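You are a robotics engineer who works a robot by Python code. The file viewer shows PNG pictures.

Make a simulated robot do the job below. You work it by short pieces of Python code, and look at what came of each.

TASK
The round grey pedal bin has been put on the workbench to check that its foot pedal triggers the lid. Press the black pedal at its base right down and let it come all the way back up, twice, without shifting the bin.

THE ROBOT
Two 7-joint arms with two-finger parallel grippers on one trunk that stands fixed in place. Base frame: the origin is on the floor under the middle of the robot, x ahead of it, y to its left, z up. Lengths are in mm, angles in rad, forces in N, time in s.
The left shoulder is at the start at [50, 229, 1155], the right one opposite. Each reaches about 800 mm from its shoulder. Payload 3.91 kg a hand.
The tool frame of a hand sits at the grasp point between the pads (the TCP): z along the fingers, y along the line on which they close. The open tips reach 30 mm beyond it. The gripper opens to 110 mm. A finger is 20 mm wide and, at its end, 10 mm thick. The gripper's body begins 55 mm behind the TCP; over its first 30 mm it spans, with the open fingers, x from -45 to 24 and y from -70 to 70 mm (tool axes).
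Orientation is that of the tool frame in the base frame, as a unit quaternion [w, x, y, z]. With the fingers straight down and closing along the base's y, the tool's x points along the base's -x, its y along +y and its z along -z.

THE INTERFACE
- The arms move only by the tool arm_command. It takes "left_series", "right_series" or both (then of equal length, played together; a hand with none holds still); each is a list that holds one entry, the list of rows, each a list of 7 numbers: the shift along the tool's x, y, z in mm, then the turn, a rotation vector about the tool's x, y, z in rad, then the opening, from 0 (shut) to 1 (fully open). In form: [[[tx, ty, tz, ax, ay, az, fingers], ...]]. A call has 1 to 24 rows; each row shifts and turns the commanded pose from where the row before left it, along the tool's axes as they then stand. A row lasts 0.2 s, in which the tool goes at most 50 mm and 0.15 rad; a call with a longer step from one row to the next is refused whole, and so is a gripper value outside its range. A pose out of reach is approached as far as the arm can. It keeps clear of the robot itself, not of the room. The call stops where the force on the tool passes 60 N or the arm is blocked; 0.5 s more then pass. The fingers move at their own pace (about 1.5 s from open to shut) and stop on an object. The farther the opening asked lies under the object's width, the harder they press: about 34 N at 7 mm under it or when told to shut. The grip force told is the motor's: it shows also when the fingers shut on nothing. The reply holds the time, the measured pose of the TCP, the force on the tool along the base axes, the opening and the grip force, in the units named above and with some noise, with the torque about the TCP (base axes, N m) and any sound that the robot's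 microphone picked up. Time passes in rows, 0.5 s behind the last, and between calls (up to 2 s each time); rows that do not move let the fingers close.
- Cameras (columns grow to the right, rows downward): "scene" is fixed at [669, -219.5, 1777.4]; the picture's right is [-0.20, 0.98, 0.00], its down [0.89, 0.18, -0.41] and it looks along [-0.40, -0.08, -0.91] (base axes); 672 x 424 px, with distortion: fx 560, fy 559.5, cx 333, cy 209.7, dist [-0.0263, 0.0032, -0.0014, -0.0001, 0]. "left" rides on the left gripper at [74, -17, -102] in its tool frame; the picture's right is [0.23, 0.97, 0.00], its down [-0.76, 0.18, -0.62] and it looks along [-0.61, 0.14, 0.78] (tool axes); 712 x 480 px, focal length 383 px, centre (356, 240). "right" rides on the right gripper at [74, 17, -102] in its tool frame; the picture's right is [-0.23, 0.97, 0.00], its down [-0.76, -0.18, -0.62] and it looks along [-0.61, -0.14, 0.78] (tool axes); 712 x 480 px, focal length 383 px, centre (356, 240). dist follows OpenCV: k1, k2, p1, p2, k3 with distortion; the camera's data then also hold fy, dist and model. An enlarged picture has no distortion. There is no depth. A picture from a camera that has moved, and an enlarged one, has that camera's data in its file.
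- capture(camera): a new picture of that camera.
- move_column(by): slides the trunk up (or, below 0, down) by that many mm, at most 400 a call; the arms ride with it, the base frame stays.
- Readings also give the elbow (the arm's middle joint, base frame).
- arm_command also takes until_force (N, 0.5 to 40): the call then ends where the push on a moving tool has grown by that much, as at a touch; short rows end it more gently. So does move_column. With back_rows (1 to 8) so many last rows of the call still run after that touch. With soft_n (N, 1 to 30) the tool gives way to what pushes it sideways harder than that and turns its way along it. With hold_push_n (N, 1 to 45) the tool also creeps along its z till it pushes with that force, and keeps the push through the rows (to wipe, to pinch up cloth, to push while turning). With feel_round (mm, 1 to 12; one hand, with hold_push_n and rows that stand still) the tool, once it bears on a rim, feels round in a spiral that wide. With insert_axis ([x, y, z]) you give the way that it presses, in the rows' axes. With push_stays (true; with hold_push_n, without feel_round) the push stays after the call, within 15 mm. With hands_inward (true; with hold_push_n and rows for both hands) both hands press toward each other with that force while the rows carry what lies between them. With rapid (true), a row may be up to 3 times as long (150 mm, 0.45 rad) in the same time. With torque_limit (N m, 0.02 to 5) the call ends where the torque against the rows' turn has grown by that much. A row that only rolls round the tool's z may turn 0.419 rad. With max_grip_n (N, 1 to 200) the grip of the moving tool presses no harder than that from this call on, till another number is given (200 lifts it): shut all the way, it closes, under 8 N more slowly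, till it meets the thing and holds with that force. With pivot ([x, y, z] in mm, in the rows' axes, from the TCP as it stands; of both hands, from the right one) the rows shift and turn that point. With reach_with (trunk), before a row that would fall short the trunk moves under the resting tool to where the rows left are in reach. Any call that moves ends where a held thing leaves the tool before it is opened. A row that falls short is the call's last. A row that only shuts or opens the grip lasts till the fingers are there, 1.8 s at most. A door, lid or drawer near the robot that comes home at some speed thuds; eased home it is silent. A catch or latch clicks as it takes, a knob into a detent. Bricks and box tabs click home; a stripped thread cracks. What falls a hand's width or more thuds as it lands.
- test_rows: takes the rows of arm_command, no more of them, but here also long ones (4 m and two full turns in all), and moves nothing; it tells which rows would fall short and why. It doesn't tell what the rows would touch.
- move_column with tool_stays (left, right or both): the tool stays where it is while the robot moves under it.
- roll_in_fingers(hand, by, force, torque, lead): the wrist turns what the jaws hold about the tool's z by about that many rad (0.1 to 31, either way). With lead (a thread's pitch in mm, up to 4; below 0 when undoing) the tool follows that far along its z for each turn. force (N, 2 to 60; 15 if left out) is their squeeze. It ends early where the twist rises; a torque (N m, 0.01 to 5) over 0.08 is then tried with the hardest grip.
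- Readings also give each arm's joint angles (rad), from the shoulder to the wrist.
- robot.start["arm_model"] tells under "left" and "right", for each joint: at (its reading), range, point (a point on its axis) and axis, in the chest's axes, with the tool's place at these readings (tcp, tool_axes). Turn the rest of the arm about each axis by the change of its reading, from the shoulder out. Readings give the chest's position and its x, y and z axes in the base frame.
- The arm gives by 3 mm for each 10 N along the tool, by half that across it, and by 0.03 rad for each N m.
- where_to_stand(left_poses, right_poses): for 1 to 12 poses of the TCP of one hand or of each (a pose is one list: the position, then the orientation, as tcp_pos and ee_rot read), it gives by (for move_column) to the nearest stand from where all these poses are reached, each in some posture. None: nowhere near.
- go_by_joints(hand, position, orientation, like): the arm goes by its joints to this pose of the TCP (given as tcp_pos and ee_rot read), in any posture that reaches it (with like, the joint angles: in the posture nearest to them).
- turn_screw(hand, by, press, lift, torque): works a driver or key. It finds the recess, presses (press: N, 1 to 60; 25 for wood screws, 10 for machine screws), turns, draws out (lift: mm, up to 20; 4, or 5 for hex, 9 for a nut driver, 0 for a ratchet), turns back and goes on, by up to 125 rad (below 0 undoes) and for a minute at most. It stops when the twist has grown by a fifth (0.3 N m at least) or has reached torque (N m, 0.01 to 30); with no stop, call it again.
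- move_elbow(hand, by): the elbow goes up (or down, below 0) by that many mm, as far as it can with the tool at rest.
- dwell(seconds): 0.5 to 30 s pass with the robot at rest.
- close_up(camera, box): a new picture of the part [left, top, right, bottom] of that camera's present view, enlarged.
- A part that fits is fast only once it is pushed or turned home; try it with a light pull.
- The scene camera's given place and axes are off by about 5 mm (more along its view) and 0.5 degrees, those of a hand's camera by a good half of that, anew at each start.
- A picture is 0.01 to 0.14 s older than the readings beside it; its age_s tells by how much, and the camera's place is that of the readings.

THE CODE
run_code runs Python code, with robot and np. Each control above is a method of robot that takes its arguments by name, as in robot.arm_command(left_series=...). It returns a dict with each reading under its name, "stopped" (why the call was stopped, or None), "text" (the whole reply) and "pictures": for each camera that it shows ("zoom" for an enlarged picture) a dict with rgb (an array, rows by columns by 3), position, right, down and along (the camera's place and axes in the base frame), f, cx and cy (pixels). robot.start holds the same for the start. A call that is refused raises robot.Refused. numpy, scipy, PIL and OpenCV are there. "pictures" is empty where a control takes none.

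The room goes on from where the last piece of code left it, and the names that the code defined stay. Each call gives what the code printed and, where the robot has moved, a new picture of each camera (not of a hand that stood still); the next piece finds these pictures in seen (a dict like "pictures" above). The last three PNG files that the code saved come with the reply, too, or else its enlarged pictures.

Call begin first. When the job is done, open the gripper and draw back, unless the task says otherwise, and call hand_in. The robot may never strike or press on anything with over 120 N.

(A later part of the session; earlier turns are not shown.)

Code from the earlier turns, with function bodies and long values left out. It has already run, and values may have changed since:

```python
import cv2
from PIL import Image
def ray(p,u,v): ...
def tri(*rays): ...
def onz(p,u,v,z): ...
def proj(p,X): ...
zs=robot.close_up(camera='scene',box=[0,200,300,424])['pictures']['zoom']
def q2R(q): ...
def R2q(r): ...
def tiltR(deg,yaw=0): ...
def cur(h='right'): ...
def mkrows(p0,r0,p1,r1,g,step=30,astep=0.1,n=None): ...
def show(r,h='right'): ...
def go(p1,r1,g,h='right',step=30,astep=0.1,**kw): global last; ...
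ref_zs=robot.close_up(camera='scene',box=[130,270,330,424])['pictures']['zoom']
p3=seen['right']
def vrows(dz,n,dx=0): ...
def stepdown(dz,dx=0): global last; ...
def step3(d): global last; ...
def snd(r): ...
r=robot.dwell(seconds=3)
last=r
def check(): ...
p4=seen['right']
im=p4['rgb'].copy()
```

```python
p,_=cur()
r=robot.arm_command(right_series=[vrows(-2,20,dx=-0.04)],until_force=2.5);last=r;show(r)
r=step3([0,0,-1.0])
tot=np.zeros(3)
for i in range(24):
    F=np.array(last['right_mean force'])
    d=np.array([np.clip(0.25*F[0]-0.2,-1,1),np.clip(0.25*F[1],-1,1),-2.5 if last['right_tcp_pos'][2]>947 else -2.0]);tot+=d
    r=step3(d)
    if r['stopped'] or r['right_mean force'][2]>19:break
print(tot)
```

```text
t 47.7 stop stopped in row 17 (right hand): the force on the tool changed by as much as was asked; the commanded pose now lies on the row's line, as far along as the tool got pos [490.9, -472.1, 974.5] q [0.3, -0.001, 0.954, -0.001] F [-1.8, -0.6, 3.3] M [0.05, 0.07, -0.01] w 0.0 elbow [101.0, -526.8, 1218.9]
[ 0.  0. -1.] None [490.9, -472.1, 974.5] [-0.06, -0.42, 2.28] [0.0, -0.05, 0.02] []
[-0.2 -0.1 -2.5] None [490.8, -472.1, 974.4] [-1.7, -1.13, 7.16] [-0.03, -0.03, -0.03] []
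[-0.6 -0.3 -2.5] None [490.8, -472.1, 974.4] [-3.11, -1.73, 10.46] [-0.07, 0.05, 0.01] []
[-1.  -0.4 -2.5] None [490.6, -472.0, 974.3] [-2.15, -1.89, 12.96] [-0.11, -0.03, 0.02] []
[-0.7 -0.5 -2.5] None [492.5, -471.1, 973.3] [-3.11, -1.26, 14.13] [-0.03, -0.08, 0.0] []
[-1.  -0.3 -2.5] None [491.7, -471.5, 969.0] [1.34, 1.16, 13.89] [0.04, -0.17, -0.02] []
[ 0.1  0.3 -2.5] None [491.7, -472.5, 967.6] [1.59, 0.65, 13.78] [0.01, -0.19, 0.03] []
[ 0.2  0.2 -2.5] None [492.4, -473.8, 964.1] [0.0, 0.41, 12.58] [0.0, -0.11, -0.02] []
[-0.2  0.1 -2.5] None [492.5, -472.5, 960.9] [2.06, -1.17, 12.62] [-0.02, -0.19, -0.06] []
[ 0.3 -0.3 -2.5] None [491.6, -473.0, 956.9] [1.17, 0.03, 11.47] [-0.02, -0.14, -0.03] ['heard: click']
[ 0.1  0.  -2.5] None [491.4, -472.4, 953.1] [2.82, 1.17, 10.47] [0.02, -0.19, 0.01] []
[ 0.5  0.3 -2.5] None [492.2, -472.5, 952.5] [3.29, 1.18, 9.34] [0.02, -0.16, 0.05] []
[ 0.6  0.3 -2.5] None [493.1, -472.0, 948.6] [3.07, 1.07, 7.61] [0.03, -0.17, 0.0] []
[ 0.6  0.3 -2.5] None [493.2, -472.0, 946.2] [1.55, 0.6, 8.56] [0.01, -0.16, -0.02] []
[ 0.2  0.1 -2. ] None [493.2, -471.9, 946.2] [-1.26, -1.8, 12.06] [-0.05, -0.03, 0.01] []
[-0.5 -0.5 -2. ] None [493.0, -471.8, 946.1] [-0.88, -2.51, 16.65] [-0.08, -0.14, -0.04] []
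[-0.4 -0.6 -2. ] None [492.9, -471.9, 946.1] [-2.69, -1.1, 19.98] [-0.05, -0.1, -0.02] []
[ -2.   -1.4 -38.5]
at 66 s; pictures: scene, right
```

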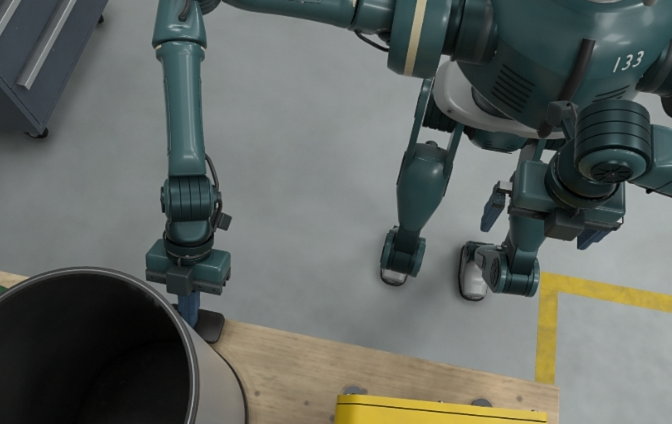

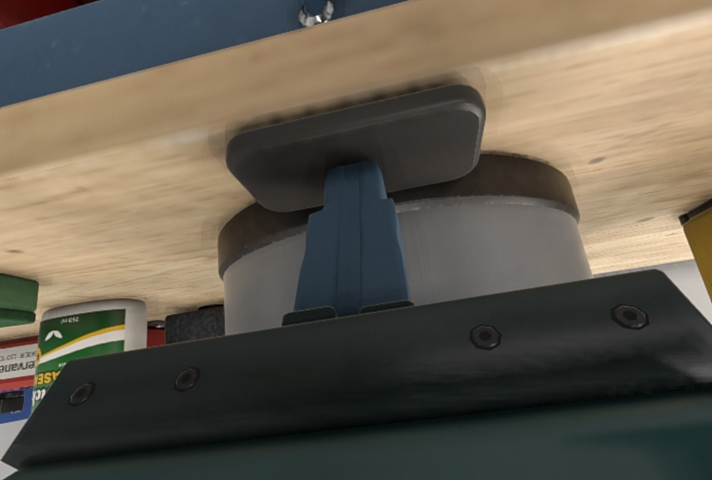

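```python
r=robot.arm_command(right_series=[vrows(1.0,18,dx=0.06)]);last=r;show(r);print(snd(r))
r=robot.arm_command(right_series=[vrows(0.5,24,dx=0.0)]);last=r;show(r);print(snd(r))
r=robot.arm_command(right_series=[vrows(0.4,24,dx=0.02)]);last=r;show(r);print(snd(r))
r=robot.arm_command(right_series=[vrows(1.5,20)]);last=r;show(r);print(snd(r))
r=robot.dwell(seconds=2);last=r;show(r);print(snd(r))
```

```text
t 70.2 stop None pos [490.8, -474.1, 955.1] q [0.301, -0.001, 0.954, -0.001] F [-0.9, -0.8, 5.6] M [-0.02, -0.01, 0.0] w 0.0 elbow [107.4, -525.7, 1219.7]
[]
t 75.3 stop None pos [491.7, -474.6, 969.3] q [0.301, 0.0, 0.953, -0.002] F [-5.0, -1.2, 9.1] M [-0.03, 0.08, 0.0] w 0.0 elbow [102.5, -529.5, 1222.2]
[]
t 80.2 stop None pos [490.6, -474.4, 975.2] q [0.3, -0.001, 0.954, 0.0] F [-0.4, -0.3, 2.7] M [0.01, -0.06, 0.02] w 0.0 elbow [101.0, -529.1, 1221.9]
['heard: thud']
t 84.6 stop None pos [491.9, -473.9, 1003.0] q [0.3, -0.001, 0.954, 0.0] F [0.3, 0.2, 0.1] M [0.03, 0.01, 0.04] w 0.0 elbow [97.4, -526.7, 1225.4]
[]
t 86.6 stop None pos [491.9, -473.9, 1003.0] q [0.3, -0.001, 0.954, 0.0] F [-0.9, 0.6, 0.2] M [0.01, 0.01, 0.02] w 0.0 elbow [97.3, -529.9, 1227.2]
[]
at 87 s; pictures: scene, right
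```

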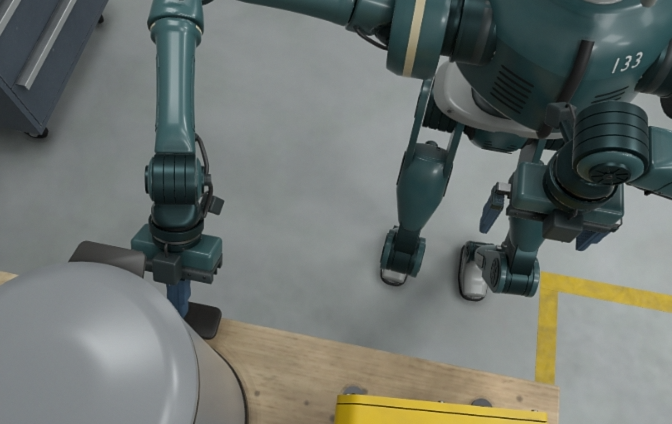

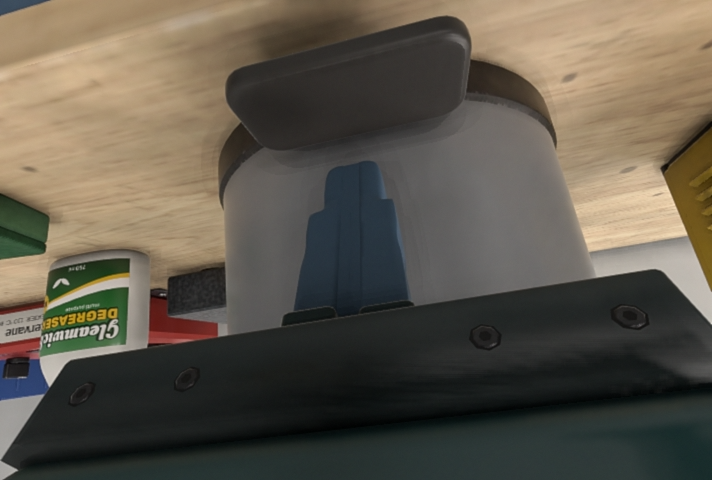

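```python
r=go([400,-473,1050],tiltR(35),0.0,step=15)
r=go([340,-473,1130],tiltR(35),1.0,step=15)
r=robot.dwell(seconds=1.5);last=r;show(r)
zz=check()
zf=robot.close_up(camera='scene',box=[0,200,300,424])['pictures']['zoom']
a=cv2.cvtColor(zs['rgb'],cv2.COLOR_RGB2GRAY);b=cv2.cvtColor(zf['rgb'],cv2.COLOR_RGB2GRAY)
Image.fromarray(np.dstack([a,b,b])).save('cmp3.png')
```

```text
t 88.4 stop None pos [401.7, -472.5, 1050.7] q [0.3, 0.0, 0.954, 0.0] F [-0.5, 0.2, 0.8] M [0.05, -0.02, -0.01] w 0.0 elbow [4.1, -511.2, 1285.4]
t 90.2 stop None pos [339.1, -475.0, 1130.1] q [0.302, -0.001, 0.953, 0.0] F [-0.1, 0.3, 0.7] M [0.01, -0.02, -0.01] w 109.6 elbow [-70.9, -488.5, 1278.8]
t 91.7 stop None pos [339.4, -475.1, 1130.1] q [0.302, 0.0, 0.953, 0.0] F [0.2, 0.2, 0.0] M [0.01, 0.01, 0.0] w 109.6 elbow [-70.9, -488.5, 1278.8]
at 92 s; pictures: scene, right, cmp.png, cmp3.png
```

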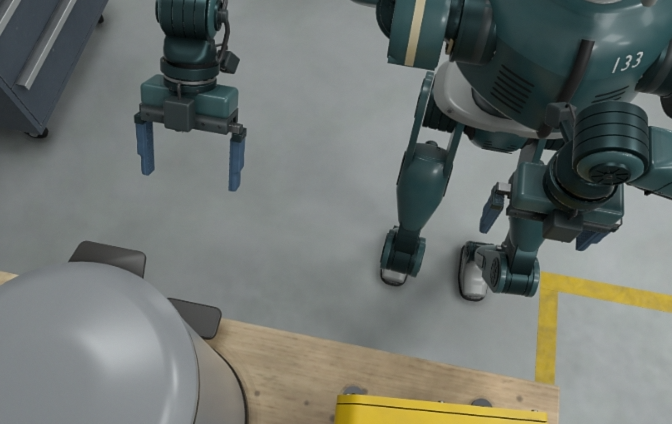

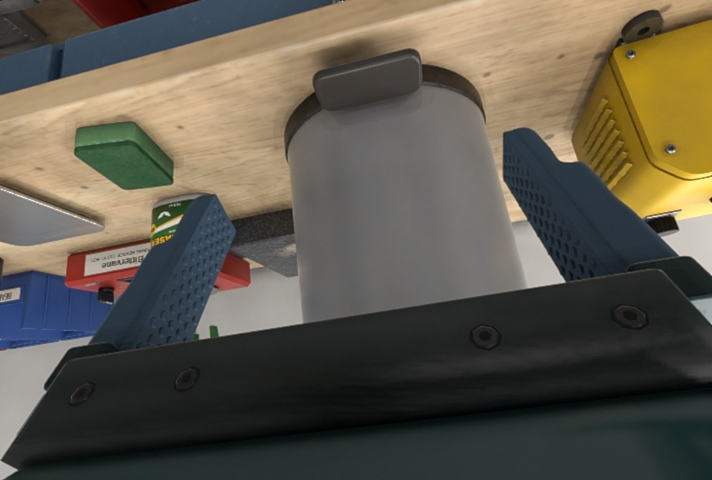

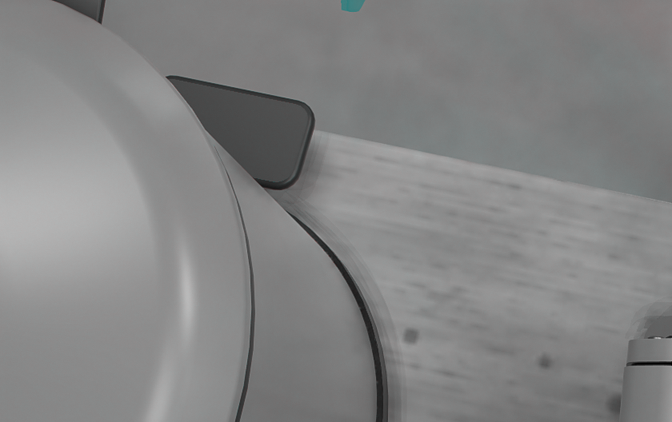

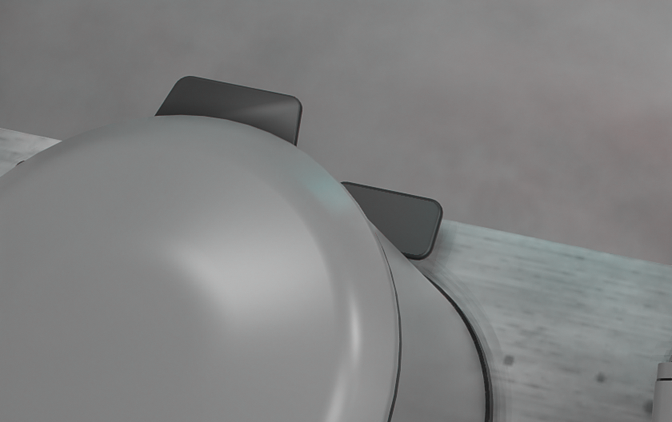

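Request:
hand_in()

```text
Handed in.
```

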